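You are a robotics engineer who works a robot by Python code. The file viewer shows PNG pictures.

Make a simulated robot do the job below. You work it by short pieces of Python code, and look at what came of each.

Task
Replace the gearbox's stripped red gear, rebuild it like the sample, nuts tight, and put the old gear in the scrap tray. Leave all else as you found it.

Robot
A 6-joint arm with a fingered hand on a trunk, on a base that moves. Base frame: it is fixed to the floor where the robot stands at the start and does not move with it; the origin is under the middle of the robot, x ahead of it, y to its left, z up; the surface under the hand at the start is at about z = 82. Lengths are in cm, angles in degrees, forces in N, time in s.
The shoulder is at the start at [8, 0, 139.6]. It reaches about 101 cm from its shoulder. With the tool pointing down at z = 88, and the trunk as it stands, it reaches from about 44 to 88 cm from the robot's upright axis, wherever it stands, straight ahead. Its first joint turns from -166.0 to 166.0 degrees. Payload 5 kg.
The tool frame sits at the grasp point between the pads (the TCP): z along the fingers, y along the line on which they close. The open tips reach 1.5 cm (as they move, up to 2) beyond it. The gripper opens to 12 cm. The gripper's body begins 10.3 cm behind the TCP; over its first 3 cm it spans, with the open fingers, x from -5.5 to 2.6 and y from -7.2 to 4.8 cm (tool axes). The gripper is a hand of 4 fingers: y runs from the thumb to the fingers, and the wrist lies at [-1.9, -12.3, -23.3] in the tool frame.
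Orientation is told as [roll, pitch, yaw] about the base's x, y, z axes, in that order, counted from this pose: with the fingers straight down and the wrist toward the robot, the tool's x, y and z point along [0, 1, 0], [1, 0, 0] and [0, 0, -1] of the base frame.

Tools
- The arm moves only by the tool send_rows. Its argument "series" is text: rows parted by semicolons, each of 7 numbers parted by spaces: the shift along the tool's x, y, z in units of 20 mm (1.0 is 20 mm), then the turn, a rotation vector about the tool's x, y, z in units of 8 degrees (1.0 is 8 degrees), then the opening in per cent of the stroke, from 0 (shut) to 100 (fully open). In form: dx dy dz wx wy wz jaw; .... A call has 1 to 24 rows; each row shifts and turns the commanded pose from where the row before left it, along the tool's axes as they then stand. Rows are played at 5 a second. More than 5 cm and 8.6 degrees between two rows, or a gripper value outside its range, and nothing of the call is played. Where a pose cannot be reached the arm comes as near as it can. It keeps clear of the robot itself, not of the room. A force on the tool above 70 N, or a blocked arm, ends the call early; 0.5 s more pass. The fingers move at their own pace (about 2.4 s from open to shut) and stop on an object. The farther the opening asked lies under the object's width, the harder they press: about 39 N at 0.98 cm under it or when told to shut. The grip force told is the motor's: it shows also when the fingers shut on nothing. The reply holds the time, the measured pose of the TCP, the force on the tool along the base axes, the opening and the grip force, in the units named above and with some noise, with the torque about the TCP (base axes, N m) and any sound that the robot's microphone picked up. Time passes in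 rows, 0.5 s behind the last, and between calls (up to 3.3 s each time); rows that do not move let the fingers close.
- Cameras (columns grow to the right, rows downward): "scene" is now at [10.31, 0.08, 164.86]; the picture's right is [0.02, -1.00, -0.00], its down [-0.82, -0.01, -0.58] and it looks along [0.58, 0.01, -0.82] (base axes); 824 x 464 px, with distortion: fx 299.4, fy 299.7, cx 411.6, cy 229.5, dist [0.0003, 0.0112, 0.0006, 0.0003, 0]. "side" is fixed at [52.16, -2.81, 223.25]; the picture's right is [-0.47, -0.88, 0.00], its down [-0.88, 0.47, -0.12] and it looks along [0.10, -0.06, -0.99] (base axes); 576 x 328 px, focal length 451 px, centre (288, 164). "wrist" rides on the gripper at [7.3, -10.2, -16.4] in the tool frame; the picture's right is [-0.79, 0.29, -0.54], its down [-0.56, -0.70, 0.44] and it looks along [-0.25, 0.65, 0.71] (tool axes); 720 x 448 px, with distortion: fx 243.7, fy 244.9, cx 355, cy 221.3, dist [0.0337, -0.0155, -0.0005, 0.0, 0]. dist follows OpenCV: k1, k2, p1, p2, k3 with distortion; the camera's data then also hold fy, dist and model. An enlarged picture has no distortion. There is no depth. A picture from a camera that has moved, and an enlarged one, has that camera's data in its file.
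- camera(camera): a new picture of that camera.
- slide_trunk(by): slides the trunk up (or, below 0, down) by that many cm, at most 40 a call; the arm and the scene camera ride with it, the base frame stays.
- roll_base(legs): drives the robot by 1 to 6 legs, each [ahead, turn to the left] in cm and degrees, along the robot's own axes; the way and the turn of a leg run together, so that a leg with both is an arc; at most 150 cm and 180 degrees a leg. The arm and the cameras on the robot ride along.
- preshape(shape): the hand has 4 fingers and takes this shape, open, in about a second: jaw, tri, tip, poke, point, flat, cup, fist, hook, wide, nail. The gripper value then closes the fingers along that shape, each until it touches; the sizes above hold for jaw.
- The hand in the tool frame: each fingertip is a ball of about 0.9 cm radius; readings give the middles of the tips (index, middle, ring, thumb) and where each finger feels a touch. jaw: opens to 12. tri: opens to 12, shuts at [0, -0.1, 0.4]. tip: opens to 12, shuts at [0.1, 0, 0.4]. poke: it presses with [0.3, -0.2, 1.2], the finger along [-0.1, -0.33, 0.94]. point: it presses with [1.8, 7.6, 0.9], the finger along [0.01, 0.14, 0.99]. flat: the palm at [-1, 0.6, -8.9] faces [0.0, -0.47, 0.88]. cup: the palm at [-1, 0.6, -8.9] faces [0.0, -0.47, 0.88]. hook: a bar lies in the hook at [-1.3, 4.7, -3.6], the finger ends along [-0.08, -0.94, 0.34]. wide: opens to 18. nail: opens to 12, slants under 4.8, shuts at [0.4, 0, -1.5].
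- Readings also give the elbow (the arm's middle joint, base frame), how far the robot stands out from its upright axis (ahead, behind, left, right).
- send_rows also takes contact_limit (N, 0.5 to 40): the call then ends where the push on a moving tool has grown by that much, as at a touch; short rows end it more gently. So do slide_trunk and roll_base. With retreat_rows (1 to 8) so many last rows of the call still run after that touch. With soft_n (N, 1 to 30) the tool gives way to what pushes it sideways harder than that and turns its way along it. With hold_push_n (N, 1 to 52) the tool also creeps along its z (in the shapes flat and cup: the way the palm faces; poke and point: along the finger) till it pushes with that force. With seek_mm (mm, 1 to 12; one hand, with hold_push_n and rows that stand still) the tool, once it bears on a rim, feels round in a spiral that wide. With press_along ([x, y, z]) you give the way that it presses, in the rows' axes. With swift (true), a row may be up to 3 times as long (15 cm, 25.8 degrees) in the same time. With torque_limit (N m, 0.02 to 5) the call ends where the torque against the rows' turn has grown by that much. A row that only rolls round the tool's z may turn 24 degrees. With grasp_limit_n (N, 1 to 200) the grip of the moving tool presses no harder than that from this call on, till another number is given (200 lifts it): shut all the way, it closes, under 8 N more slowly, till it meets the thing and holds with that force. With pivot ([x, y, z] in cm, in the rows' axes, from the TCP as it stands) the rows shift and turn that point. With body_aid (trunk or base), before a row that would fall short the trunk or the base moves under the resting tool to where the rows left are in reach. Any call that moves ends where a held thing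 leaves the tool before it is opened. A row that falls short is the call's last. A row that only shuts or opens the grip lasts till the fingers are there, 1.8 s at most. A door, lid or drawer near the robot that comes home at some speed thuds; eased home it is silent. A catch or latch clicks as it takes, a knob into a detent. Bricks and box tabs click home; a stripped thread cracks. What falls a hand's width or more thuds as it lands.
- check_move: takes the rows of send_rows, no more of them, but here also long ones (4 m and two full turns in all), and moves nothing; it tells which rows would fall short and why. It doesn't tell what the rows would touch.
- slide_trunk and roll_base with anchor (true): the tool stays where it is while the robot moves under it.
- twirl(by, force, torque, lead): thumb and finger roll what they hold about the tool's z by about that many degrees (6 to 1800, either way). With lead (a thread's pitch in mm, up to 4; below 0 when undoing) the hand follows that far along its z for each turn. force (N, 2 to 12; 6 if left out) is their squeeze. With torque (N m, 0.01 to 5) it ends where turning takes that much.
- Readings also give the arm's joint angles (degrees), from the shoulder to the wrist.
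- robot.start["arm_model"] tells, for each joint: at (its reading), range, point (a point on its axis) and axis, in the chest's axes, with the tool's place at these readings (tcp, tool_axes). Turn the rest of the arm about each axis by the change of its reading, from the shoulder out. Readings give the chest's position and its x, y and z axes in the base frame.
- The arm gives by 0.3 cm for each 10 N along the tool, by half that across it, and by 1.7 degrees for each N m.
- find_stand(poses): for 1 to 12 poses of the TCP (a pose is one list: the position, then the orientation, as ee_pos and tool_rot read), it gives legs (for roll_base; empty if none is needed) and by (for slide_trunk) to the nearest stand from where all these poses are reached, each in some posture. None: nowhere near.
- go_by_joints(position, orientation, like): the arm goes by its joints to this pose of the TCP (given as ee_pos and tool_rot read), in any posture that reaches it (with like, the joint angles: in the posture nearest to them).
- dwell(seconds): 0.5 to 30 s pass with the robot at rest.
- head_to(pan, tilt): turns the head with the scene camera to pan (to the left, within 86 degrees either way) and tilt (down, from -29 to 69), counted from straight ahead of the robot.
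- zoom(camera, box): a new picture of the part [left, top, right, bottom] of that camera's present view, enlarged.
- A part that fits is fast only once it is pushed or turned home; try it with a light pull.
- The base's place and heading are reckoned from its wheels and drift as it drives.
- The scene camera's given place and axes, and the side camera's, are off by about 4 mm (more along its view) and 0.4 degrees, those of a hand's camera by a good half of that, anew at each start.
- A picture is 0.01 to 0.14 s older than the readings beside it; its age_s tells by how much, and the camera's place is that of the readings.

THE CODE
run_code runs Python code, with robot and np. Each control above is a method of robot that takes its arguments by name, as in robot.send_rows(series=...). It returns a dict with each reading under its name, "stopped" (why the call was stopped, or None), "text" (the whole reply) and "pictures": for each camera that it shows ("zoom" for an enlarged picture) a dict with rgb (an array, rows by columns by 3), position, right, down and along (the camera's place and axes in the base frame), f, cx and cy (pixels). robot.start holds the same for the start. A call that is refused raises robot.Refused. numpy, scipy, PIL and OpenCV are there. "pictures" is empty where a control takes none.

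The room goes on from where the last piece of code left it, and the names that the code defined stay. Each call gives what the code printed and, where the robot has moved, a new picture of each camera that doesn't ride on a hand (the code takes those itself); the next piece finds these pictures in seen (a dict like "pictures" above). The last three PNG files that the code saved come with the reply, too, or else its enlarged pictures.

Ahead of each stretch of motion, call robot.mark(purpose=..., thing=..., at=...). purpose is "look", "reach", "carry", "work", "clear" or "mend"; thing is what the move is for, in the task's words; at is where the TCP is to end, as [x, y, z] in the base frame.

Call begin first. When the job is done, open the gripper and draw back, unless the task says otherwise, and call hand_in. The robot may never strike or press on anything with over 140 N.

Request:
begin()

```text
The code runs in /workdir/runs/start0.
time_s: 0.0
ee_pos: [50.83, -50.26, 96.93]
tool_rot: [0.0, 0.0, 0.0]
contact_force: [0.3, -0.1, 0.3]
torque: [-0.01, 0.01, 0.01]
grip_width: 11.95
finger_force: 0.0
shape: jaw
fingertips: [[0.76, 6.81, 0.38], [-1.45, 6.88, 0.44], [-3.73, 6.87, 0.01], [-0.03, -6.94, 0.16]]
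joint angles: [59.7, 37.6, 0.0, 76.7, 31.3, -93.0, -52.0]
elbow: [22.17, -24.24, 109.95]
trunk travel left (down, up): [-67.5, 16.5]
robot x, y, heading: [0.12, -0.13, 0.2]
stands out: [60.0, 29.6, 33.8, 57.7]
chest position: [0.11, -0.1, 139.59]
chest axes: [[1.0, 0.0, -0.0001], [0.0, 1.0, 0.0002], [0.0001, -0.0002, 1.0]]
head pan, tilt: [0.9, 54.8]
at 0 s; pictures: scene, side
```

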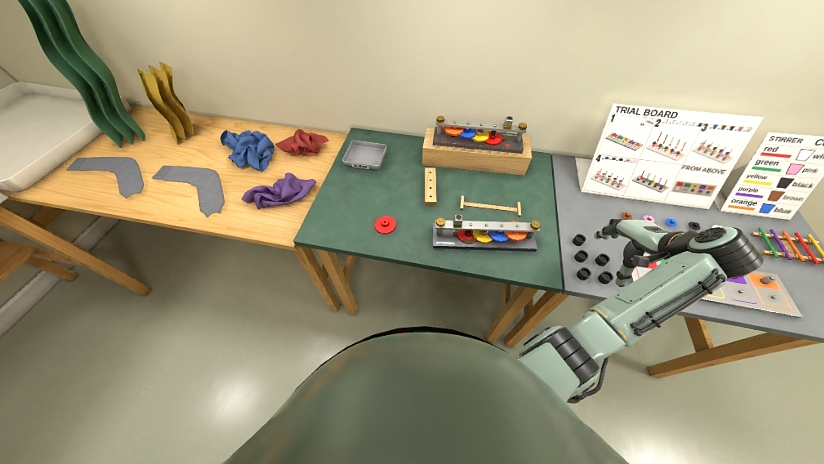

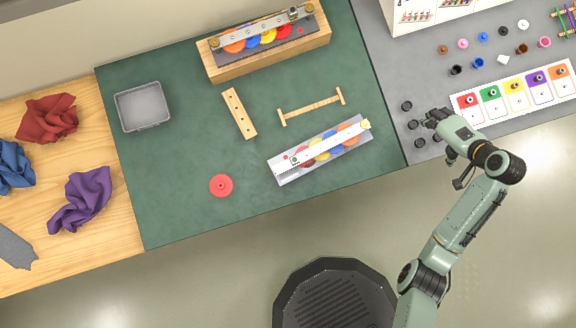

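```python
from PIL import Image
print(robot.start.keys())
print(robot.start['arm_model'])
def save(p,name):
    Image.fromarray(np.asarray(p['rgb']).astype(np.uint8)).save(name)
def zm(cam,box,name):
    r=robot.zoom(camera=cam,box=box)
    p=r['pictures']['zoom']
    save(p,name)
    print(name,p['rgb'].shape,{k:v for k,v in p.items() if k!='rgb'})
    return p
z1=zm('scene',[420,190,550,265],'z1.png')
z2=zm('scene',[415,100,545,180],'z2.png')
z3=zm('side',[255,100,390,195],'z3.png')
```

```text
dict_keys(['stopped', 'text', 'time_s', 'ee_pos', 'tool_rot', 'contact_force', 'torque', 'grip_width', 'finger_force', 'shape', 'fingertips', 'joint angles', 'elbow', 'trunk travel left (down, up)', 'robot x, y, heading', 'stands out', 'chest position', 'chest axes', 'head pan, tilt', 'pictures', 'arm_model'])
{'at': [59.7, 37.59, 0.0, 76.74, 31.33, -93.0, -51.98], 'range': [[-164.0, 164.0], [-66.0, 124.0], [0.0, 0.0], [2.0, 147.0], [-164.0, 164.0], [-115.0, 115.0], [-172.0, 172.0]], 'point': [[7.99, 0.03, 10.51], [7.99, 0.03, 0.01], [11.75, -6.41, -9.67], [22.07, -24.07, -29.89], [27.87, -34.0, -28.93], [38.49, -52.19, -19.4], [42.71, -52.19, -24.99]], 'axis': [[0.0001, -0.0002, -1.0], [-0.8634, -0.5045, 0.0], [0.0, 0.0, 0.0], [-0.8634, -0.5045, 0.0], [0.4596, -0.7866, 0.4122], [-0.6294, -0.616, -0.4737], [0.6017, -0.0006, -0.7987]], 'slides': [False, False, False, False, False, False, False], 'tcp': [50.78, -50.26, -42.7], 'tool_axes': [[0.0003, 1.0, -0.0005], [1.0, -0.0003, -0.0002], [-0.0002, -0.0005, -1.0]]}
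z1.png (460, 824, 3) {'position': array([1.0310e+01, 8.0000e-02, 1.6486e+02]), 'right': array([ 1.580e-02, -9.999e-01, -2.000e-04]), 'down': array([-0.8173, -0.0128, -0.5761]), 'along': array([ 0.576 ,  0.0093, -0.8174]), 'f': 1836.5, 'cx': -38.0, 'cy': 242.1, 'age_s': 0.046}
z2.png (460, 824, 3) {'position': array([1.0310e+01, 8.0000e-02, 1.6486e+02]), 'right': array([ 1.580e-02, -9.999e-01, -2.000e-04]), 'down': array([-0.8173, -0.0128, -0.5761]), 'along': array([ 0.576 ,  0.0093, -0.8174]), 'f': 1722.2, 'cx': 18.9, 'cy': 744.2, 'age_s': 0.046}
z3.png (328, 576, 3) {'position': array([ 52.16,  -2.81, 223.25]), 'right': array([-0.472 , -0.8816,  0.    ]), 'down': array([-0.8754,  0.4687, -0.1179]), 'along': array([ 0.104 , -0.0557, -0.993 ]), 'f': 1555.7, 'cx': 168.9, 'cy': 221.0, 'age_s': 0.085}
at 0 s; pictures: z1.png, z2.png, z3.png
```

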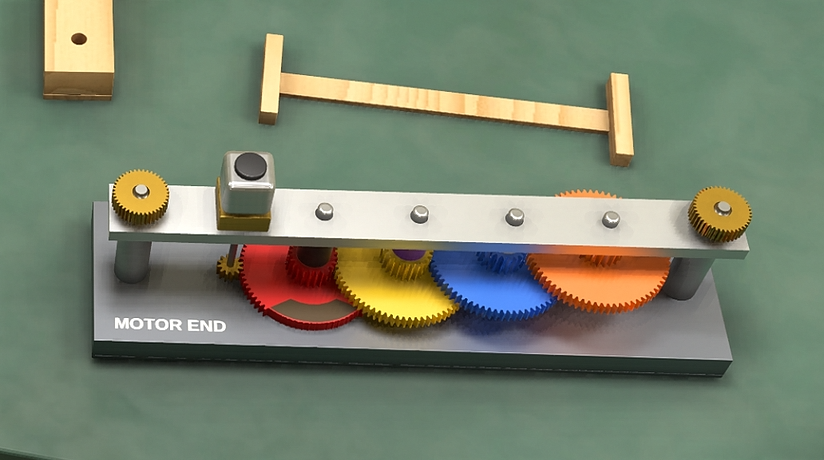

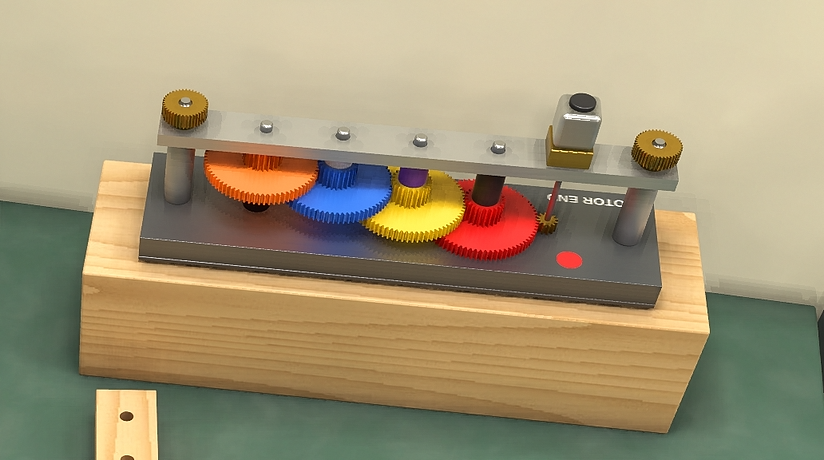

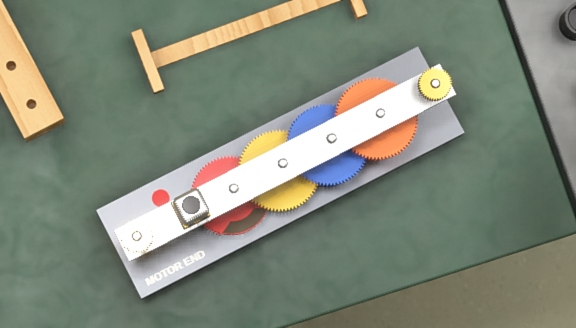

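```python
z1=zm('scene',[428,205,488,255],'z1.png')
z2=zm('scene',[482,208,544,255],'z2.png')
z3=zm('scene',[335,130,460,240],'z3.png')
```

```text
z1.png (460, 824, 3) {'position': array([1.0310e+01, 8.0000e-02, 1.6486e+02]), 'right': array([ 1.580e-02, -9.999e-01, -2.000e-04]), 'down': array([-0.8173, -0.0128, -0.5761]), 'along': array([ 0.576 ,  0.0093, -0.8174]), 'f': 2757.8, 'cx': -15.4, 'cy': 225.4, 'age_s': 0.046}
z2.png (460, 824, 3) {'position': array([1.0310e+01, 8.0000e-02, 1.6486e+02]), 'right': array([ 1.580e-02, -9.999e-01, -2.000e-04]), 'down': array([-0.8173, -0.0128, -0.5761]), 'along': array([ 0.576 ,  0.0093, -0.8174]), 'f': 2930.2, 'cx': -580.2, 'cy': 210.7, 'age_s': 0.046}
z3.png (460, 824, 3) {'position': array([1.0310e+01, 8.0000e-02, 1.6486e+02]), 'right': array([ 1.580e-02, -9.999e-01, -2.000e-04]), 'down': array([-0.8173, -0.0128, -0.5761]), 'along': array([ 0.576 ,  0.0093, -0.8174]), 'f': 1252.0, 'cx': 470.9, 'cy': 415.8, 'age_s': 0.046}
at 0 s; pictures: z1.png, z2.png, z3.png
```

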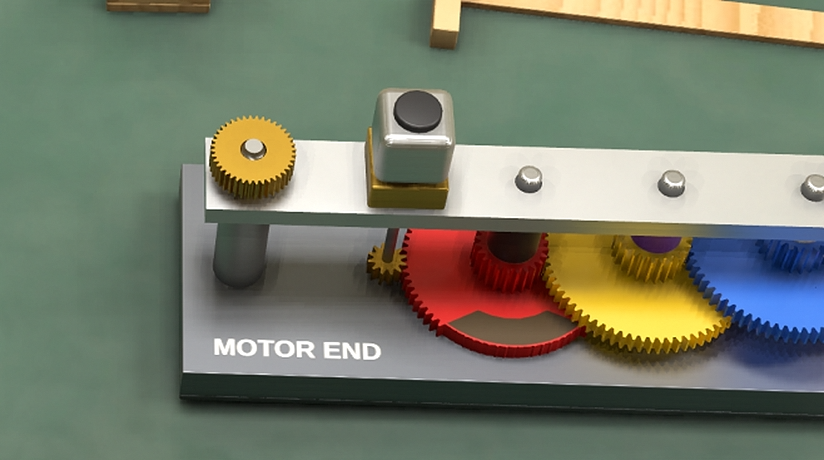

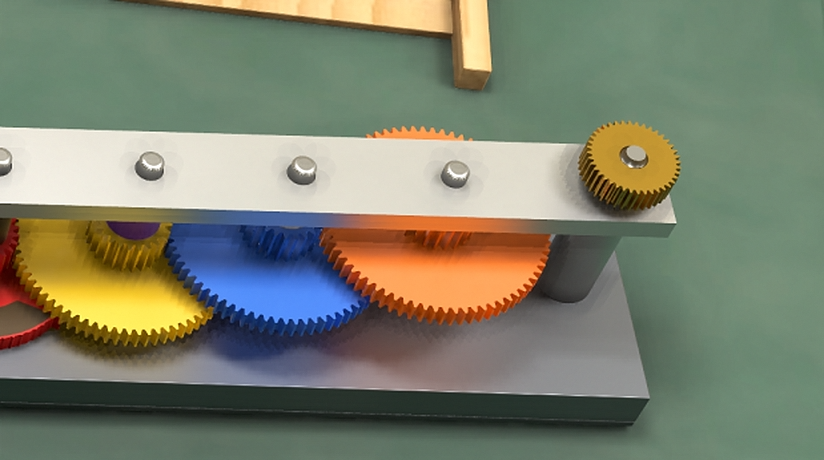

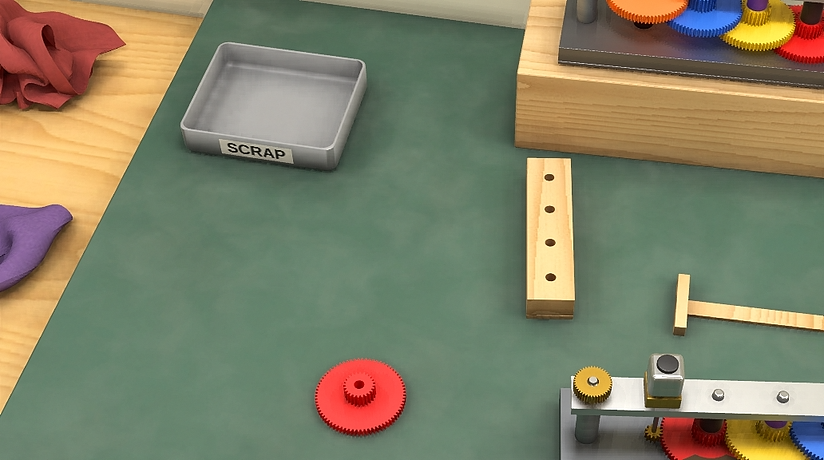

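```python
z1=zm('scene',[430,110,485,155],'z1.png')
z2=zm('scene',[478,110,535,155],'z2.png')
z3=zm('scene',[365,208,405,240],'z3.png')
```

```text
z1.png (460, 824, 3) {'position': array([1.0310e+01, 8.0000e-02, 1.6486e+02]), 'right': array([ 1.580e-02, -9.999e-01, -2.000e-04]), 'down': array([-0.8173, -0.0128, -0.5761]), 'along': array([ 0.576 ,  0.0093, -0.8174]), 'f': 3063.1, 'cx': -57.6, 'cy': 1221.8, 'age_s': 0.046}
z2.png (460, 824, 3) {'position': array([1.0310e+01, 8.0000e-02, 1.6486e+02]), 'right': array([ 1.580e-02, -9.999e-01, -2.000e-04]), 'down': array([-0.8173, -0.0128, -0.5761]), 'along': array([ 0.576 ,  0.0093, -0.8174]), 'f': 3057.5, 'cx': -556.6, 'cy': 1219.7, 'age_s': 0.046}
z3.png (460, 824, 3) {'position': array([1.0310e+01, 8.0000e-02, 1.6486e+02]), 'right': array([ 1.580e-02, -9.999e-01, -2.000e-04]), 'down': array([-0.8173, -0.0128, -0.5761]), 'along': array([ 0.576 ,  0.0093, -0.8174]), 'f': 4305.5, 'cx': 794.4, 'cy': 308.4, 'age_s': 0.046}
at 0 s; pictures: z1.png, z2.png, z3.png
```

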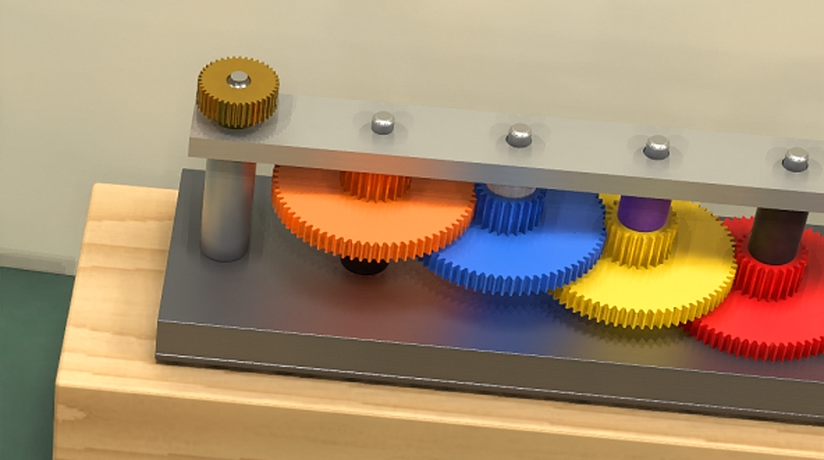

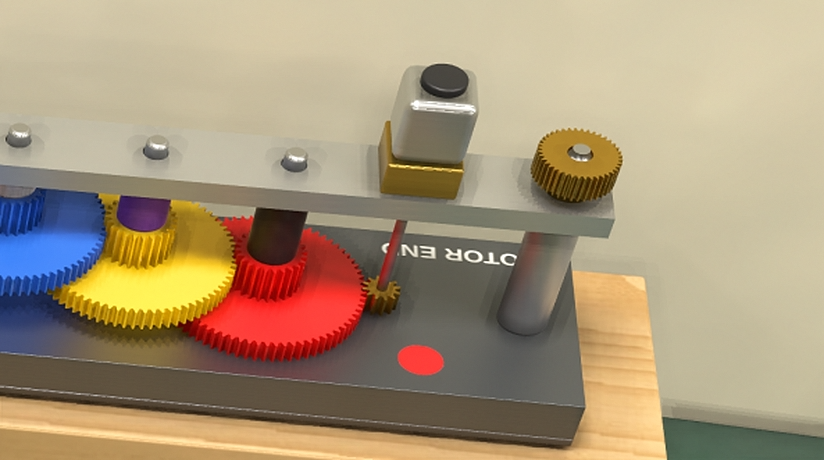

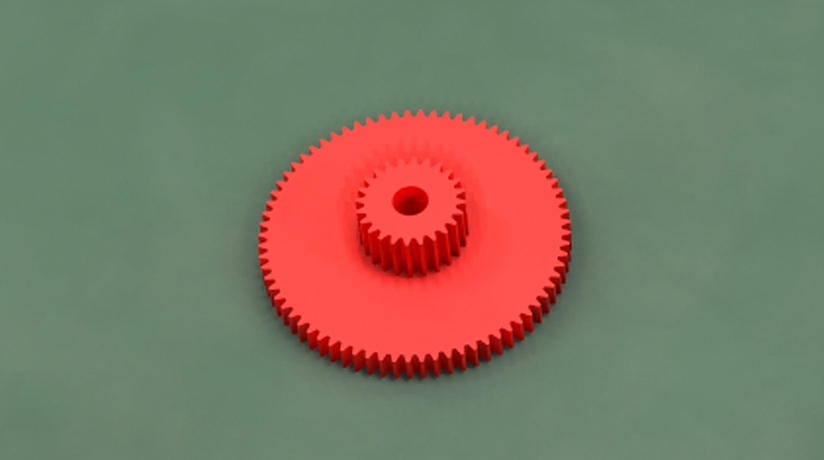

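```python
z1=zm('side',[190,0,340,85],'z1.png')
z2=zm('side',[210,75,355,150],'z2.png')
z3=zm('side',[105,70,255,205],'z3.png')
```

```text
z1.png (328, 576, 3) {'position': array([ 52.16,  -2.81, 223.25]), 'right': array([-0.472 , -0.8816,  0.    ]), 'down': array([-0.8754,  0.4687, -0.1179]), 'along': array([ 0.104 , -0.0557, -0.993 ]), 'f': 1730.3, 'cx': 376.3, 'cy': 629.8, 'age_s': 0.085}
z2.png (328, 576, 3) {'position': array([ 52.16,  -2.81, 223.25]), 'right': array([-0.472 , -0.8816,  0.    ]), 'down': array([-0.8754,  0.4687, -0.1179]), 'along': array([ 0.104 , -0.0557, -0.993 ]), 'f': 1789.9, 'cx': 309.8, 'cy': 368.6, 'age_s': 0.085}
z3.png (328, 576, 3) {'position': array([ 52.16,  -2.81, 223.25]), 'right': array([-0.472 , -0.8816,  0.    ]), 'down': array([-0.8754,  0.4687, -0.1179]), 'along': array([ 0.104 , -0.0557, -0.993 ]), 'f': 1094.8, 'cx': 550.4, 'cy': 228.4, 'age_s': 0.085}
at 0 s; pictures: z1.png, z2.png, z3.png
```

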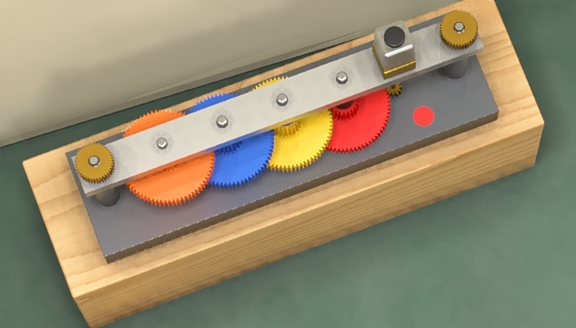

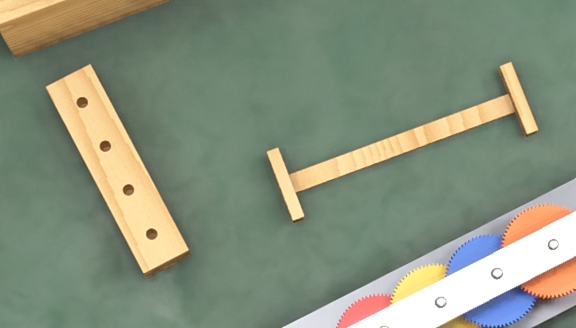

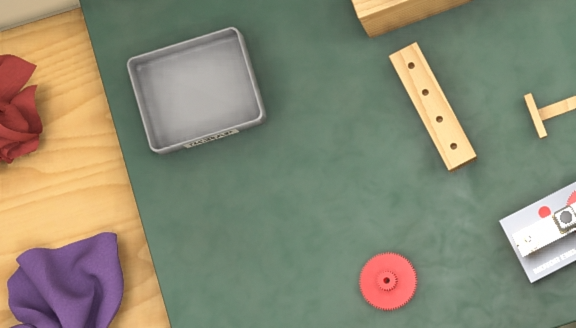

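```python
import cv2
from scipy.spatial.transform import Rotation as Rot
def ray(p,u,v):
    fx=p['f']; fy=p.get('fy',fx)
    if p.get('dist') is not None and np.any(p.get('dist')):
        K=np.array([[fx,0,p['cx']],[0,fy,p['cy']],[0,0,1]])
        x,y=cv2.undistortPoints(np.array([[[u,v]]],float),K,np.array(p['dist'],float))[0,0]
    else:
        x=(u-p['cx'])/fx; y=(v-p['cy'])/fy
    d=x*np.array(p['right'])+y*np.array(p['down'])+np.array(p['along'])
    return np.array(p['position'],float),d/np.linalg.norm(d)
def onz(p,u,v,z):
    o,d=ray(p,u,v); return o+d*(z-o[2])/d[2]
def proj(p,X):
    X=np.atleast_2d(X)-np.array(p['position'])
    c=np.stack([X@p['right'],X@p['down'],X@p['along']],1)
    fx=p['f']; fy=p.get('fy',fx)
    K=np.array([[fx,0,p['cx']],[0,fy,p['cy']],[0,0,1]])
    dist=np.array(p.get('dist',[0,0,0,0,0]) if p.get('dist') is not None else [0]*5,float)
    uv,_=cv2.projectPoints(c.reshape(-1,1,3),np.zeros(3),np.zeros(3),K,dist)
    return uv.reshape(-1,2)
def tri(*obs):
    A=np.zeros((3,3));b=np.zeros(3);rs=[]
    for p,u,v in obs:
        o,d=ray(p,u,v);M=np.eye(3)-np.outer(d,d);A+=M;b+=M@o;rs.append((o,M))
    X=np.linalg.solve(A,b)
    return X,[float(np.linalg.norm(M@(X-o))) for o,M in rs]
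np.set_printoptions(precision=2,suppress=True)
sA=zm('scene',[420,190,550,265],'z1.png')
sB=zm('side',[262,105,327,190],'z2.png')
sC=zm('side',[320,105,385,170],'z3.png')
sD=robot.zoom(camera='side',box=[255,100,390,195])['pictures']['zoom']
for n,a,b in [('studL',(141,189),(136.5,236)),('motor',(250.5,165),(191,205)),('s1',(324,209),(233.5,188)),('s2',(420,212),(282.5,163)),('s3',(515,215),(331.5,138)),('s4',(611,217),(380,113)),('studR',(723,207),(435.5,83.5)),
  ('baseFL',(93,340),(141,298)),('baseFR',(732,361),(464,132)),('baseBL',(93,202),(97,210))]:
    print(n,tri((sA,*a),(sD,*b)))
```

```text
z1.png (460, 824, 3) {'position': array([ 10.31,   0.08, 164.86]), 'right': array([ 0.02, -1.  , -0.  ]), 'down': array([-0.82, -0.01, -0.58]), 'along': array([ 0.58,  0.01, -0.82]), 'f': 1836.5, 'cx': -38.0, 'cy': 242.1, 'age_s': 0.046}
z2.png (328, 576, 3) {'position': array([ 52.16,  -2.81, 223.25]), 'right': array([-0.47, -0.88,  0.  ]), 'down': array([-0.88,  0.47, -0.12]), 'along': array([ 0.1 , -0.06, -0.99]), 'f': 1738.7, 'cx': 262.9, 'cy': 227.7, 'age_s': 0.085}
z3.png (328, 576, 3) {'position': array([ 52.16,  -2.81, 223.25]), 'right': array([-0.47, -0.88,  0.  ]), 'down': array([-0.88,  0.47, -0.12]), 'along': array([ 0.1 , -0.06, -0.99]), 'f': 2273.7, 'cx': -37.5, 'cy': 297.7, 'age_s': 0.085}
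studL (array([66.18, -7.63, 90.5 ]), [0.4423707025631642, 0.4423707025631648])
motor (array([ 66.08, -12.86,  92.74]), [0.4458347100118566, 0.4458347100118505])
s1 (array([ 66.01, -17.07,  89.25]), [0.42912849486556087, 0.4291284948655594])
s2 (array([ 65.9 , -21.9 ,  89.25]), [0.46019321426642007, 0.46019321426642357])
s3 (array([ 65.81, -26.73,  89.24]), [0.45222735467418357, 0.4522273546741827])
s4 (array([ 65.72, -31.54,  89.31]), [0.47110793541796864, 0.47110793541798196])
studR (array([ 65.58, -36.79,  90.47]), [0.4596815951125171, 0.45968159511251055])
baseFL (array([61.82, -5.56, 83.04]), [0.41024374760749127, 0.41024374760749044])
baseFR (array([ 61.17, -38.79,  82.98]), [0.47806948968355173, 0.47806948968356844])
baseBL (array([70.76, -5.79, 83.13]), [0.40170017485478443, 0.40170017485478177])
at 0 s; pictures: z1.png, z2.png, z3.png
```

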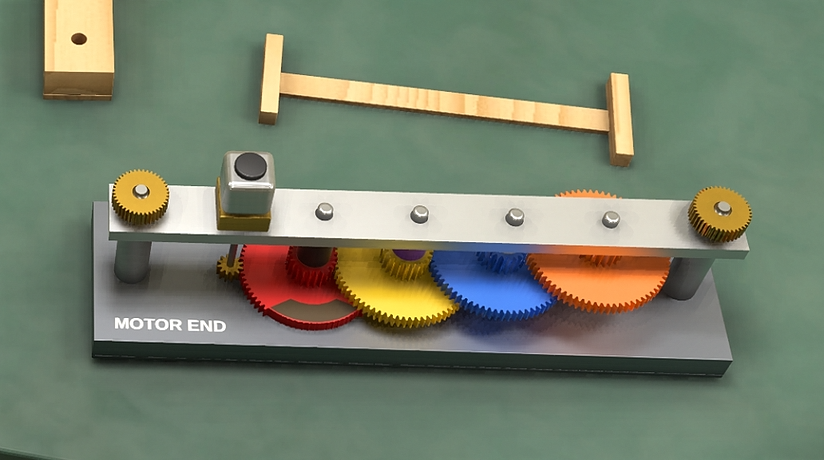

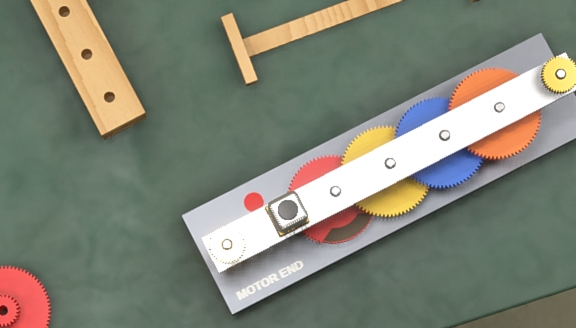

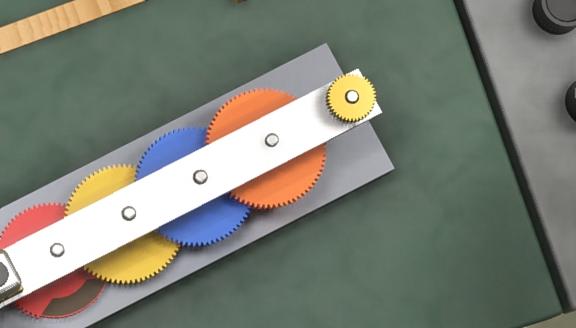

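```python
r=robot.camera(camera='wrist'); w0=r['pictures']['wrist']; save(w0,'w.png'); print({k:v for k,v in w0.items() if k!='rgb'})
sR=zm('scene',[452,185,530,225],'z1.png')
sH=zm('scene',[405,160,455,212],'z2.png')
```

```text
{'position': array([ 40.65, -42.97, 113.47]), 'right': array([ 0.29, -0.79,  0.54]), 'down': array([-0.7 , -0.56, -0.44]), 'along': array([ 0.65, -0.25, -0.71]), 'f': 243.7, 'cx': 355.0, 'cy': 221.3, 'fy': 244.9, 'dist': array([ 0.03, -0.02, -0.  ,  0.  ,  0.  ]), 'model': 'radial', 'age_s': 0.036}
z1.png (460, 824, 3) {'position': array([ 10.31,   0.08, 164.86]), 'right': array([ 0.02, -1.  , -0.  ]), 'down': array([-0.82, -0.01, -0.58]), 'along': array([ 0.58,  0.01, -0.82]), 'f': 3166.4, 'cx': -427.2, 'cy': 488.7, 'age_s': 0.046}
z2.png (460, 824, 3) {'position': array([ 10.31,   0.08, 164.86]), 'right': array([ 0.02, -1.  , -0.  ]), 'down': array([-0.82, -0.01, -0.58]), 'along': array([ 0.58,  0.01, -0.82]), 'f': 2649.6, 'cx': 249.1, 'cy': 614.3, 'age_s': 0.046}
at 0 s; pictures: w.png, z1.png, z2.png
```

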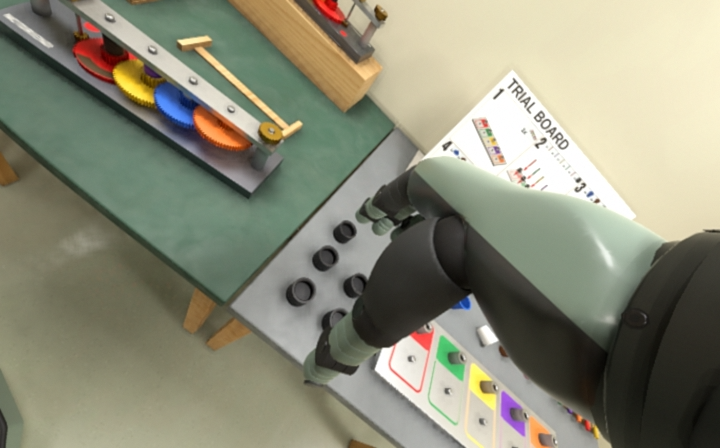

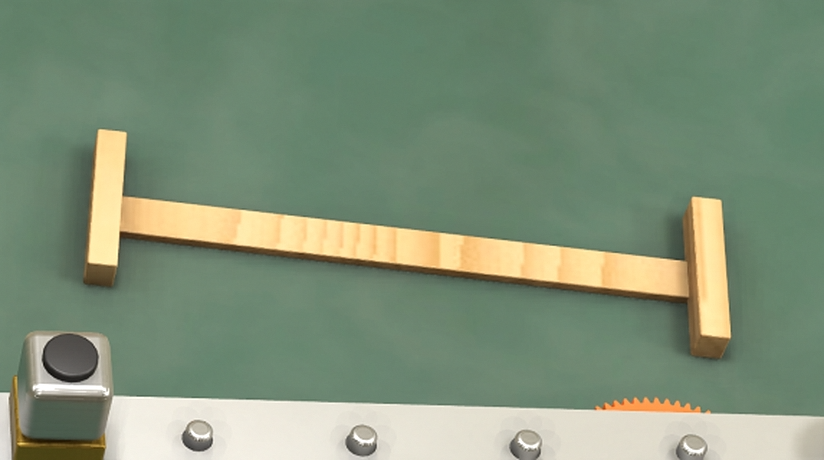

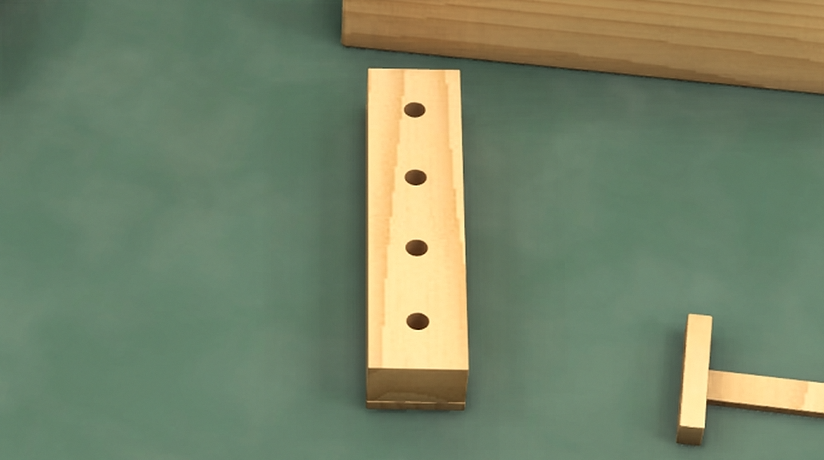

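```python
wA=zm('wrist',[0,0,160,110],'z1.png')
wB=zm('wrist',[140,60,310,200],'z2.png')
wC=zm('wrist',[280,0,400,75],'z3.png')
sE=robot.zoom(camera='side',box=[210,75,355,150])['pictures']['zoom']
for n,a,b in [('restL back-left',(98,129),(267,152)),('restL front-right',(117,265),(303,217)),('restR back-right',(722,198),(511,62)),('restR front-right',(730,337),(538,130))]:
    print(n,tri((sR,*a),(sE,*b)))
for n,a,b in [('h1',(414.5,110),(82,102)),('h2',(415.5,177),(105,146)),('h3',(416.5,247.5),(128,190)),('h4',(418,321),(151.5,234))]:
    print(n,tri((sH,*a),(sE,*b)))
```

```text
z1.png (450, 720, 3) {'position': array([ 40.65, -42.97, 113.47]), 'right': array([ 0.29, -0.79,  0.54]), 'down': array([-0.7 , -0.56, -0.44]), 'along': array([ 0.65, -0.25, -0.71]), 'f': 882.5, 'cx': 1387.9, 'cy': 843.7, 'age_s': 0.036}
z2.png (450, 720, 3) {'position': array([ 40.65, -42.97, 113.47]), 'right': array([ 0.29, -0.79,  0.54]), 'down': array([-0.7 , -0.56, -0.44]), 'along': array([ 0.65, -0.25, -0.71]), 'f': 796.3, 'cx': 778.1, 'cy': 517.7, 'age_s': 0.036}
z3.png (450, 720, 3) {'position': array([ 40.65, -42.97, 113.47]), 'right': array([ 0.29, -0.79,  0.54]), 'down': array([-0.7 , -0.56, -0.44]), 'along': array([ 0.65, -0.25, -0.71]), 'f': 1479.1, 'cx': 449.7, 'cy': 1317.5, 'age_s': 0.036}
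restL back-left (array([ 83.9 , -16.42,  82.51]), [0.4834867689301077, 0.48348676893012105])
restL front-right (array([ 77.83, -16.52,  82.55]), [0.5370205201891695, 0.5370205201891622])
restR back-right (array([ 81.06, -37.31,  82.61]), [0.5223227587682753, 0.5223227587682947])
restR front-right (array([ 75.13, -36.49,  82.52]), [0.48853238856809095, 0.48853238856810244])
h1 (array([94.2 , -5.22, 83.85]), [0.5061630130734831, 0.5061630130734884])
h2 (array([90.13, -5.18, 83.92]), [0.501691726891689, 0.5016917268916885])
h3 (array([86.1 , -5.14, 83.9 ]), [0.49834650444785167, 0.4983465044478482])
h4 (array([82.08, -5.13, 83.87]), [0.4868880010410754, 0.48688800104108027])
at 0 s; pictures: z1.png, z2.png, z3.png
```

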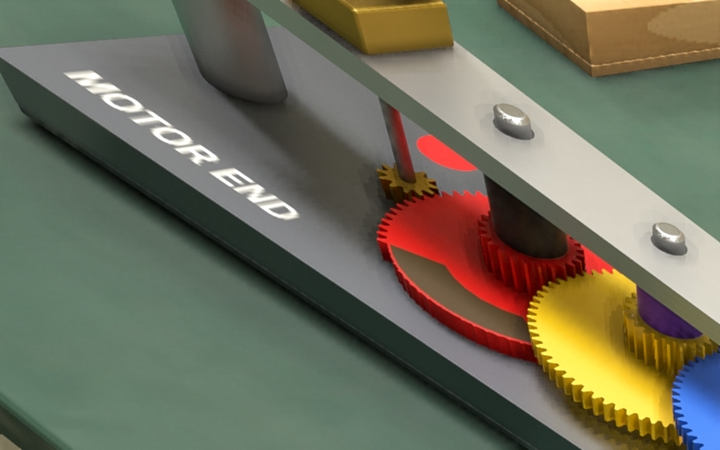

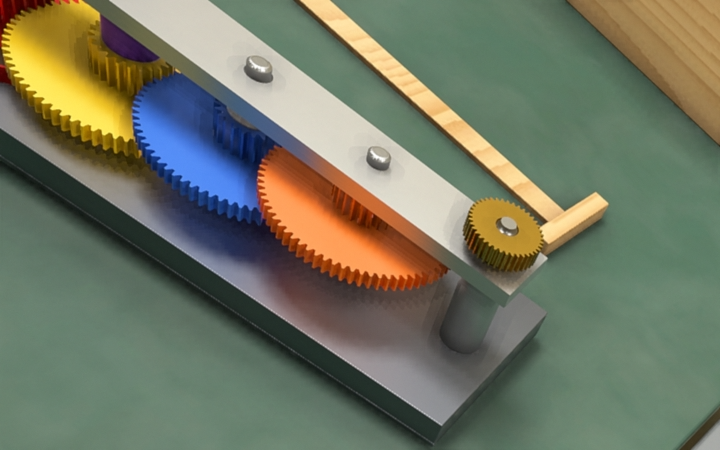

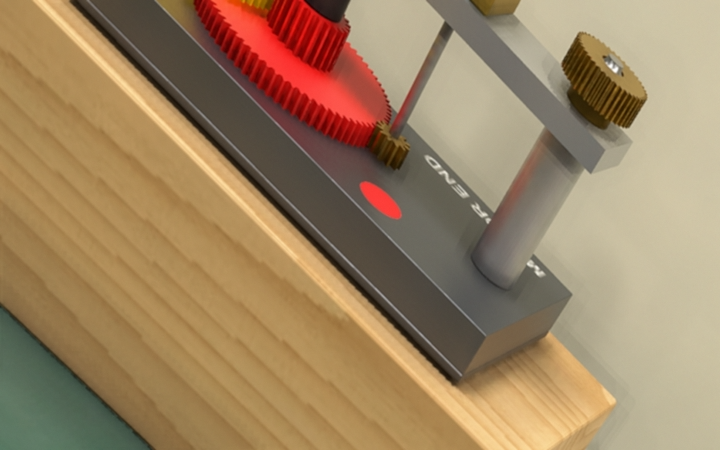

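```python
from scipy.optimize import least_squares
R0=np.array([[0,1,0],[1,0,0],[0,0,-1.]]).T
def Rt(rpy): return Rot.from_euler('xyz',rpy,degrees=True).as_matrix()@R0
def rpy_of(R): return Rot.from_matrix(R@R0.T).as_euler('xyz',degrees=True)
sT=zm('scene',[335,130,460,240],'z1.png')
sU=robot.zoom(camera='side',box=[105,70,255,205])['pictures']['zoom']
OBS=[] # (name, camkind, pic, u, v)
def ob(n,k,p,u,v): OBS.append((n,k,p,u,v))
for n,a,b in [('studL',(141,189),(136.5,236)),('motor',(250.5,165),(191,205)),('s1',(324,209),(233.5,188)),('s2',(420,212),(282.5,163)),('s3',(515,215),(331.5,138)),('s4',(611,217),(380,113)),('studR',(723,207),(435.5,83.5)),
  ('baseFL',(93,340),(141,298)),('baseFR',(732,361),(464,132)),('baseBL',(93,202),(97,210))]:
    ob(n,'scene',sA,*a); ob(n,'side',sD,*b)
for n,a,b in [('rLbl',(98,129),(267,152)),('rLfr',(117,265),(303,217)),('rRbr',(722,198),(511,62)),('rRfr',(730,337),(538,130))]:
    ob(n,'scene',sR,*a); ob(n,'side',sE,*b)
for n,a,b in [('h1',(414.5,110),(82,102)),('h2',(415.5,177),(105,146)),('h3',(416.5,247.5),(128,190)),('h4',(418,321),(151.5,234))]:
    ob(n,'scene',sH,*a); ob(n,'side',sE,*b)
ob('new','scene',sT,359,384); ob('new','side',sU,386.5,280.5)
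ob('s1','wrist',wA,511,114); ob('s2','wrist',wA,669,233)
ob('s3','wrist',wB,259,63); ob('s4','wrist',wB,379,154); ob('studR','wrist',wB,509,223); ob('baseFR','wrist',wB,441,424); ob('rRbr','wrist',wB,608,203)
def corr(p,d):
    q=dict(p); A=np.stack([p['right'],p['down'],p['along']],1)
    U,_,Vt=np.linalg.svd(A);A=U@Vt
    q['position']=np.array(p['position'])+A@d[:3]
    B=A@Rot.from_rotvec(np.radians(d[3:])).as_matrix()
    q['right'],q['down'],q['along']=B.T
    return q
KINDS=['scene','side','wrist']
SIG={'scene':[.4,.4,.6,.4,.4,.4],'side':[.4,.4,.6,.4,.4,.4],'wrist':[.23,.23,.3,.23,.23,.23]}
def bundle(extra=None,show=True):
    names=sorted({o[0] for o in OBS}); 
    X0=[]
    for n in names:
        oo=[(o[2],o[3],o[4]) for o in OBS if o[0]==n]
        X0.append(tri(*oo)[0])
    x0=np.r_[np.zeros(18),np.ravel(X0)]
    def f(x):
        D={k:x[6*i:6*i+6] for i,k in enumerate(KINDS)}
        P={n:x[18+3*i:21+3*i] for i,n in enumerate(names)}
        res=[];cache={}
        for n,k,p,u,v in OBS:
            if id(p) not in cache: cache[id(p)]=corr(p,D[k])
            q=cache[id(p)]
            o,d=ray(q,u,v); e=np.cross(P[n]-o,d)
            res+=list(e/(0.05))
        for k in KINDS: res+=list(D[k]/SIG[k])
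        if extra: res+=list(extra(P,D))
        return np.array(res)
    s=least_squares(f,x0,loss='soft_l1',f_scale=2.0)
    D={k:s.x[6*i:6*i+6] for i,k in enumerate(KINDS)}
    P={n:s.x[18+3*i:21+3*i] for i,n in enumerate(names)}
    if show:
        print(D)
        for n in names: print(n,P[n],[round(float(np.linalg.norm(s.fun[3*j:3*j+3])*0.05),2) for j,o in enumerate(OBS) if o[0]==n])
    return D,P
def level(P,D):
    return [(P[a][2]-P[b][2])/0.03 for a,b in [('studL','studR'),('s1','s4'),('s2','s3'),('s1','s2'),('baseFL','baseFR'),('baseFL','baseBL'),('h1','h4'),('rLbl','rRfr')]]
D,P=bundle(level)
cs=corr(sT,D['scene']); cu=corr(sU,D['side'])
for n,a,b in [('trayBL',(221,43),(128,60)),('trayBR',(366,62),(237,28)),('trayFL',(182,126),(151,151)),('trayFR',(338,149),(265,121))]:
    print(n,tri((cs,*a),(cu,*b)))
```

```text
z1.png (460, 824, 3) {'position': array([ 10.31,   0.08, 164.86]), 'right': array([ 0.02, -1.  , -0.  ]), 'down': array([-0.82, -0.01, -0.58]), 'along': array([ 0.58,  0.01, -0.82]), 'f': 1252.0, 'cx': 470.9, 'cy': 415.8, 'age_s': 0.046}
{'scene': array([-0.21, -0.18,  0.08, -0.  , -0.3 , -0.3 ]), 'side': array([ 0.09, -0.03,  0.11, -0.09,  0.04, -0.05]), 'wrist': array([ 0.01,  0.06, -0.03,  0.03,  0.13,  0.04])}
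baseBL [70.45 -5.42 83.83] [0.04, 0.04]
baseFL [61.55 -5.23 83.82] [0.01, 0.01]
baseFR [ 61.04 -38.16  83.82] [0.04, 0.03, 0.03]
h1 [93.74 -4.76 84.51] [0.01, 0.01]
h2 [89.7  -4.74 84.56] [0.0, 0.0]
h3 [85.7  -4.72 84.55] [0.01, 0.01]
h4 [81.71 -4.73 84.51] [0.01, 0.01]
motor [ 65.84 -12.47  93.36] [0.01, 0.01]
new [70.43 10.83 84.  ] [0.01, 0.01]
rLbl [ 83.54 -15.92  83.22] [0.02, 0.02]
rLfr [ 77.52 -16.05  83.24] [0.05, 0.06]
rRbr [ 80.83 -36.69  83.24] [0.03, 0.01, 0.02]
rRfr [ 74.92 -35.88  83.22] [0.02, 0.02]
s1 [ 65.77 -16.63  89.92] [0.01, 0.02, 0.02]
s2 [ 65.7  -21.45  89.91] [0.01, 0.01, 0.01]
s3 [ 65.63 -26.23  89.92] [0.01, 0.01, 0.02]
s4 [ 65.58 -31.03  89.91] [0.02, 0.01, 0.01]
studL [65.93 -7.28 91.11] [0.02, 0.02]
studR [ 65.47 -36.25  91.11] [0.03, 0.02, 0.04]
trayBL (array([111.53,  27.38,  84.82]), [0.13680390973357362, 0.13680390973357304])
trayBR (array([108.6 ,  12.89,  85.13]), [0.013743043086559482, 0.013743043086555702])
trayFL (array([99.32, 29.61, 84.97]), [0.15395053951394308, 0.153950539513939])
trayFR (array([95.68, 14.76, 85.78]), [0.2795569834569442, 0.2795569834569416])
at 0 s; pictures: z1.png
```

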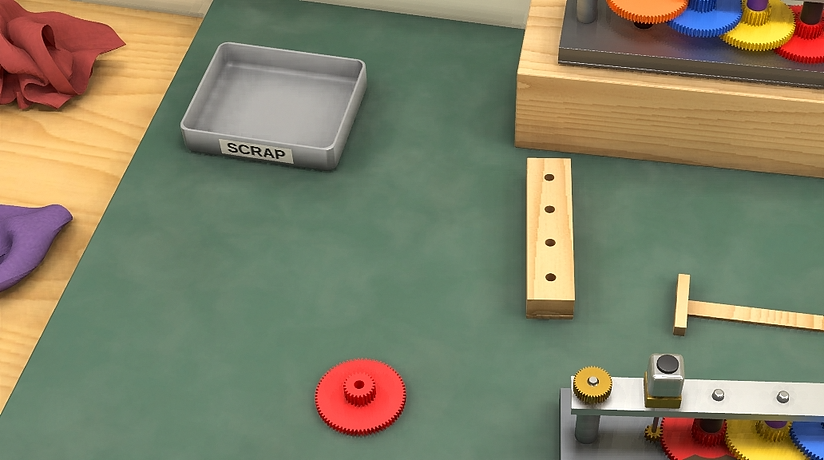

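```python
sc=corr(robot.start['pictures']['scene'],D['scene'])
for uv in [(295,243),(563,290),(351,128),(552,153)]: print(onz(sc,*uv,82.1))
poses=[[65.5,-36.2,91,0,0,0],[65.9,-7.3,91,0,0,0],[79,-26,84,0,0,-8],[70.4,10.8,84,0,0,0],[103,21,85,0,0,10],[65.7,-21,98,0,0,0],[56,-25,84,0,0,0]]
r=robot.find_stand(poses=poses); print(r['text'])
AM=robot.start['arm_model']
def fk(q):
    T=np.eye(4)
    for i in range(7):
        a=np.array(AM['axis'][i]); 
        if np.linalg.norm(a)<.5: continue
        Rm=Rot.from_rotvec(a/np.linalg.norm(a)*np.radians(q[i]-AM['at'][i])).as_matrix()
        p=np.array(AM['point'][i]); Ti=np.eye(4);Ti[:3,:3]=Rm;Ti[:3,3]=p-Rm@p;T=T@Ti
    return T[:3,:3]@np.array(AM['tcp'])+T[:3,3], T[:3,:3]@np.array(AM['tool_axes']).T
def ik(pos,R,chest,q0=None,head=0):
    q0=np.array(AM['at'] if q0 is None else q0,float); idx=[0,1,3,4,5,6]
    Rc=Rot.from_euler('z',head,degrees=True).as_matrix()
    def f(x):
        q=q0.copy();q[idx]=x;p,Rm=fk(q)
        return np.r_[Rc@p+chest-pos,20*Rot.from_matrix(Rc@Rm@R.T).as_rotvec()]
    lo=np.array(AM['range'])[idx,0];hi=np.array(AM['range'])[idx,1]
    s=least_squares(f,np.clip(q0[idx],lo+.1,hi-.1),bounds=(lo,hi));q=q0.copy();q[idx]=s.x
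    return q,float(np.linalg.norm(s.fun))
for ch in ([0,0,139.6],[14,0,139.6],[14,0,128],[17,0,132]):
    print(ch)
    for ps in poses: print('  ',ps,*ik(np.array(ps[:3]),Rt(ps[3:]),np.array(ch)))
```

```text
[62.59 39.9  82.1 ]
[ 47.99 -43.46  82.1 ]
[123.41  30.    82.1 ]
[108.61 -55.11  82.1 ]
legs: [[45.0, 0.0]]
by: 10.0
[0, 0, 139.6]
   [65.5, -36.2, 91, 0, 0, 0] [ 40.16  33.32   0.    74.25  23.33 -78.63 -38.84] 1.020221581946563e-10
   [65.9, -7.3, 91, 0, 0, 0] [ 11.48  15.83   0.   102.64   6.95 -82.09 -10.17] 5.159059509777771e-15
   [79, -26, 84, 0, 0, -8] [ 24.13  42.39   0.    45.93  12.08 -53.05 -20.33] 2.385326495115431e-14
   [70.4, 10.8, 84, 0, 0, 0] [-10.    19.18   0.    85.5   -6.45 -68.23  10.43] 1.6819110270970907e-14
   [103, 21, 85, 0, 0, 10] [-11.91  60.28   0.    11.91  -7.78 -19.32   9.42] 12.807902629466858
   [65.7, -21, 98, 0, 0, 0] [ 26.82  25.57   0.   100.22  15.77 -91.81 -21.48] 2.3089360242181536e-14
   [56, -25, 84, 0, 0, 0] [ 37.04  10.56   0.    97.73  21.75 -78.16 -35.76] 6.684013966582351e-15
[14, 0, 139.6]
   [65.5, -36.2, 91, 0, 0, 0] [ 50.71  19.43   0.    97.22  27.77 -91.02 -43.77] 3.672417929995111e-12
   [65.9, -7.3, 91, 0, 0, 0] [ 16.32  -1.98   0.   125.43   9.76 -87.62 -13.57] 1.742863078232952e-14
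   [79, -26, 84, 0, 0, -8] [ 30.48  20.37   0.    83.67  14.2  -69.8  -23.28] 1.8416143936537076e-14
   [70.4, 10.8, 84, 0, 0, 0] [-13.75   0.21   0.   110.47  -8.52 -74.65  13.34] 3.006358775574583e-13
   [103, 21, 85, 0, 0, 10] [-13.82  59.85   0.    11.91  -4.86 -31.26   7.33] 2.1681435157850455
   [65.7, -21, 98, 0, 0, 0] [  36.16   11.33    0.    122.69   21.28 -101.88  -25.68] 2.549128812552372e-13
   [56, -25, 84, 0, 0, 0] [ 51.14  -3.33   0.   114.29  28.02 -86.19 -46.78] 1.3563648886350675e-14
[14, 0, 128]
   [65.5, -36.2, 91, 0, 0, 0] [  50.71   27.24    0.    106.49   29.   -106.09  -35.58] 2.3481630516730258e-14
   [65.9, -7.3, 91, 0, 0, 0] [  16.33    9.45    0.    136.02   10.34 -109.32   -9.71] 2.541799067271781e-10
   [79, -26, 84, 0, 0, -8] [ 30.48  25.05   0.    96.56  13.33 -86.87 -19.03] 3.237271298475131e-14
   [70.4, 10.8, 84, 0, 0, 0] [-13.75   7.11   0.   123.54  -8.24 -94.41  10.42] 2.7747911304244574e-13
   [103, 21, 85, 0, 0, 10] [-13.74  59.92   0.    32.11  -2.73 -55.13   4.56] 6.212617860167916e-14
   [65.7, -21, 98, 0, 0, 0] [  36.97   21.57    0.    130.46   25.07 -115.    -18.33] 1.5243953914535133
   [56, -25, 84, 0, 0, 0] [  51.14    3.88    0.    127.64   28.93 -104.31  -36.98] 5.443417289404981e-13
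[17, 0, 132]
   [65.5, -36.2, 91, 0, 0, 0] [  53.52   21.89    0.    107.57   29.83 -103.39  -39.64] 2.120133732259598e-14
   [65.9, -7.3, 91, 0, 0, 0] [  17.93    1.15    0.    137.39   10.96 -102.69  -12.06] 6.503425467861218e-14
   [79, -26, 84, 0, 0, -8] [ 32.25  19.53   0.    98.14  14.42 -83.41 -21.48] 2.505297894637061e-14
   [70.4, 10.8, 84, 0, 0, 0] [-14.94   0.23   0.   124.12  -8.92 -88.32  12.3 ] 5.781855342992517e-12
   [103, 21, 85, 0, 0, 10] [-14.34  51.27   0.    43.11  -3.08 -57.51   5.13] 4.0532741804149374e-14
   [65.7, -21, 98, 0, 0, 0] [  39.1    16.37    0.    132.03   25.07 -115.    -21.46] 0.341882054990059
   [56, -25, 84, 0, 0, 0] [ 55.22  -1.73   0.   126.28  30.12 -99.82 -43.35] 1.894071372965024e-11
at 0 s; pictures: scene, side
```

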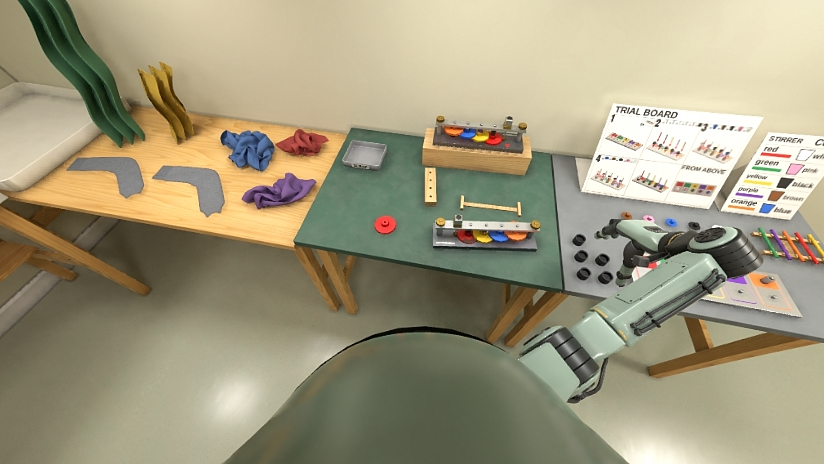

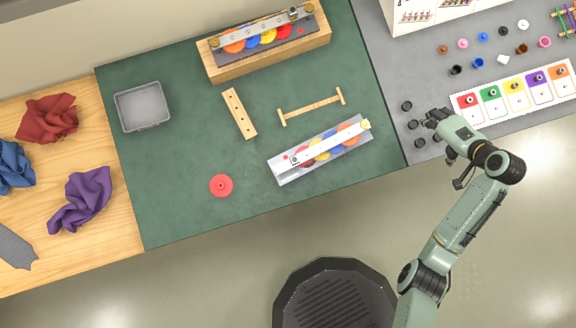

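```python
def rows_between(p0,Ra,p1,Rb,jaw,n=1):
    rows=[];p=np.array(p0,float);R=Ra.copy()
    rv=Rot.from_matrix(Ra.T@Rb).as_rotvec()
    for i in range(1,n+1):
        pn=np.array(p0)+(np.array(p1)-np.array(p0))*i/n; Rn=Ra@Rot.from_rotvec(rv*i/n).as_matrix()
        d=R.T@(pn-p)/2; w=np.degrees(Rot.from_matrix(R.T@Rn).as_rotvec())/8
        rows.append(np.r_[d,w,jaw]);p=pn;R=Rn
    return rows
def ser(rows): return '; '.join(' '.join('%.4f'%v for v in r) for r in rows)
p0=np.array(robot.start['ee_pos'])
for dx in (0,8,12,17):
    print('dx',dx)
    for ps in [[65.9,-7.3,91,0,0,0],[65.8,-16.6,85,0,0,0],[68,3,83,0,0,0],[101,20,85,0,0,10],[101,20,86,0,-15,10]]:
        q=np.array(ps[:3])-[dx,0,0]
        r=robot.check_move(series=ser(rows_between(p0,Rt([0,0,0]),q,Rt(ps[3:]),100)))
        print('  ',ps,r['text'][:330].replace('\n',' | '))
```

```text
dx 0
   [65.9, -7.3, 91, 0, 0, 0] every row is in reach | fingertips at the last pose, as now bent (base frame): [[72.7, -6.5, 90.5], [72.8, -8.7, 90.4], [72.8, -10.9, 90.9], [59.0, -7.3, 90.7]]
   [65.8, -16.6, 85, 0, 0, 0] every row is in reach | fingertips at the last pose, as now bent (base frame): [[72.6, -15.8, 84.5], [72.7, -18.0, 84.4], [72.7, -20.2, 84.9], [58.9, -16.6, 84.7]]
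   [68, 3, 83, 0, 0, 0] every row is in reach | fingertips at the last pose, as now bent (base frame): [[74.8, 3.8, 82.5], [74.9, 1.6, 82.4], [74.9, -0.6, 82.9], [61.1, 3.0, 82.7]]
   [101, 20, 85, 0, 0, 10] would fall short: row 1 (row 1: the arm is stretched; short by 20.2 cm and 2.0 degrees; no clear posture reaches the last pose from here; it does with the base 20.0 cm ahead and 0.0 to the left and the trunk moved by -15.0; with body_aid the robot looks for a place from which the rows are in reach) | fingertips at the last pose, a
   [101, 20, 86, 0, -15, 10] would fall short: row 1 (row 1: the arm is stretched; short by 14.4 cm and 3.0 degrees; no clear posture reaches the last pose from here; it does with the base 10.0 cm ahead and 0.0 to the left and the trunk moved by -30.0; with body_aid the robot looks for a place from which the rows are in reach) | fingertips at the last pose, a
dx 8
   [65.9, -7.3, 91, 0, 0, 0] every row is in reach | fingertips at the last pose, as now bent (base frame): [[64.7, -6.5, 90.5], [64.8, -8.7, 90.4], [64.8, -10.9, 90.9], [51.0, -7.3, 90.7]]
   [65.8, -16.6, 85, 0, 0, 0] every row is in reach | fingertips at the last pose, as now bent (base frame): [[64.6, -15.8, 84.5], [64.7, -18.0, 84.4], [64.7, -20.2, 84.9], [50.9, -16.6, 84.7]]
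   [68, 3, 83, 0, 0, 0] every row is in reach | fingertips at the last pose, as now bent (base frame): [[66.8, 3.8, 82.5], [66.9, 1.6, 82.4], [66.9, -0.6, 82.9], [53.1, 3.0, 82.7]]
   [101, 20, 85, 0, 0, 10] would fall short: row 1 (row 1: the arm is stretched; short by 9.2 cm and 2.0 degrees; the last pose is in reach with the trunk moved by -25.0 cm; with body_aid the robot looks for a place from which the rows are in reach) | fingertips at the last pose, as now bent (base frame): [[99.5, 21.9, 84.5], [100.0, 19.8, 84.4], [100.4, 17
   [101, 20, 86, 0, -15, 10] would fall short: row 1 (row 1: the arm is stretched; short by 3.3 cm and 1.0 degrees; the last pose is in reach with the trunk moved by -10.0 cm; with body_aid the robot looks for a place from which the rows are in reach) | fingertips at the last pose, as now bent (base frame): [[99.4, 21.9, 87.3], [99.9, 19.8, 87.2], [100.2, 17.
dx 12
   [65.9, -7.3, 91, 0, 0, 0] every row is in reach | fingertips at the last pose, as now bent (base frame): [[60.7, -6.5, 90.5], [60.8, -8.7, 90.4], [60.8, -10.9, 90.9], [47.0, -7.3, 90.7]]
   [65.8, -16.6, 85, 0, 0, 0] every row is in reach | fingertips at the last pose, as now bent (base frame): [[60.6, -15.8, 84.5], [60.7, -18.0, 84.4], [60.7, -20.2, 84.9], [46.9, -16.6, 84.7]]
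   [68, 3, 83, 0, 0, 0] every row is in reach | fingertips at the last pose, as now bent (base frame): [[62.8, 3.8, 82.5], [62.9, 1.6, 82.4], [62.9, -0.6, 82.9], [49.1, 3.0, 82.7]]
   [101, 20, 85, 0, 0, 10] would fall short: row 1 (row 1: the arm is stretched; short by 3.7 cm and 0.0 degrees; the last pose is in reach with the trunk moved by -10.0 cm; with body_aid the robot looks for a place from which the rows are in reach) | fingertips at the last pose, as now bent (base frame): [[95.5, 21.9, 84.5], [96.0, 19.8, 84.4], [96.4, 17.6
   [101, 20, 86, 0, -15, 10] every row is in reach | fingertips at the last pose, as now bent (base frame): [[95.4, 21.9, 87.3], [95.9, 19.8, 87.2], [96.2, 17.6, 87.7], [82.5, 18.8, 83.9]]
dx 17
   [65.9, -7.3, 91, 0, 0, 0] every row is in reach | fingertips at the last pose, as now bent (base frame): [[55.7, -6.5, 90.5], [55.8, -8.7, 90.4], [55.8, -10.9, 90.9], [42.0, -7.3, 90.7]]
   [65.8, -16.6, 85, 0, 0, 0] every row is in reach | fingertips at the last pose, as now bent (base frame): [[55.6, -15.8, 84.5], [55.7, -18.0, 84.4], [55.7, -20.2, 84.9], [41.9, -16.6, 84.7]]
   [68, 3, 83, 0, 0, 0] every row is in reach | fingertips at the last pose, as now bent (base frame): [[57.8, 3.8, 82.5], [57.9, 1.6, 82.4], [57.9, -0.6, 82.9], [44.1, 3.0, 82.7]]
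   [101, 20, 85, 0, 0, 10] every row is in reach | fingertips at the last pose, as now bent (base frame): [[90.5, 21.9, 84.5], [91.0, 19.8, 84.4], [91.4, 17.6, 84.9], [77.2, 18.8, 84.7]]
   [101, 20, 86, 0, -15, 10] every row is in reach | fingertips at the last pose, as now bent (base frame): [[90.4, 21.9, 87.3], [90.9, 19.8, 87.2], [91.2, 17.6, 87.7], [77.5, 18.8, 83.9]]
at 0 s; pictures: scene, side
```

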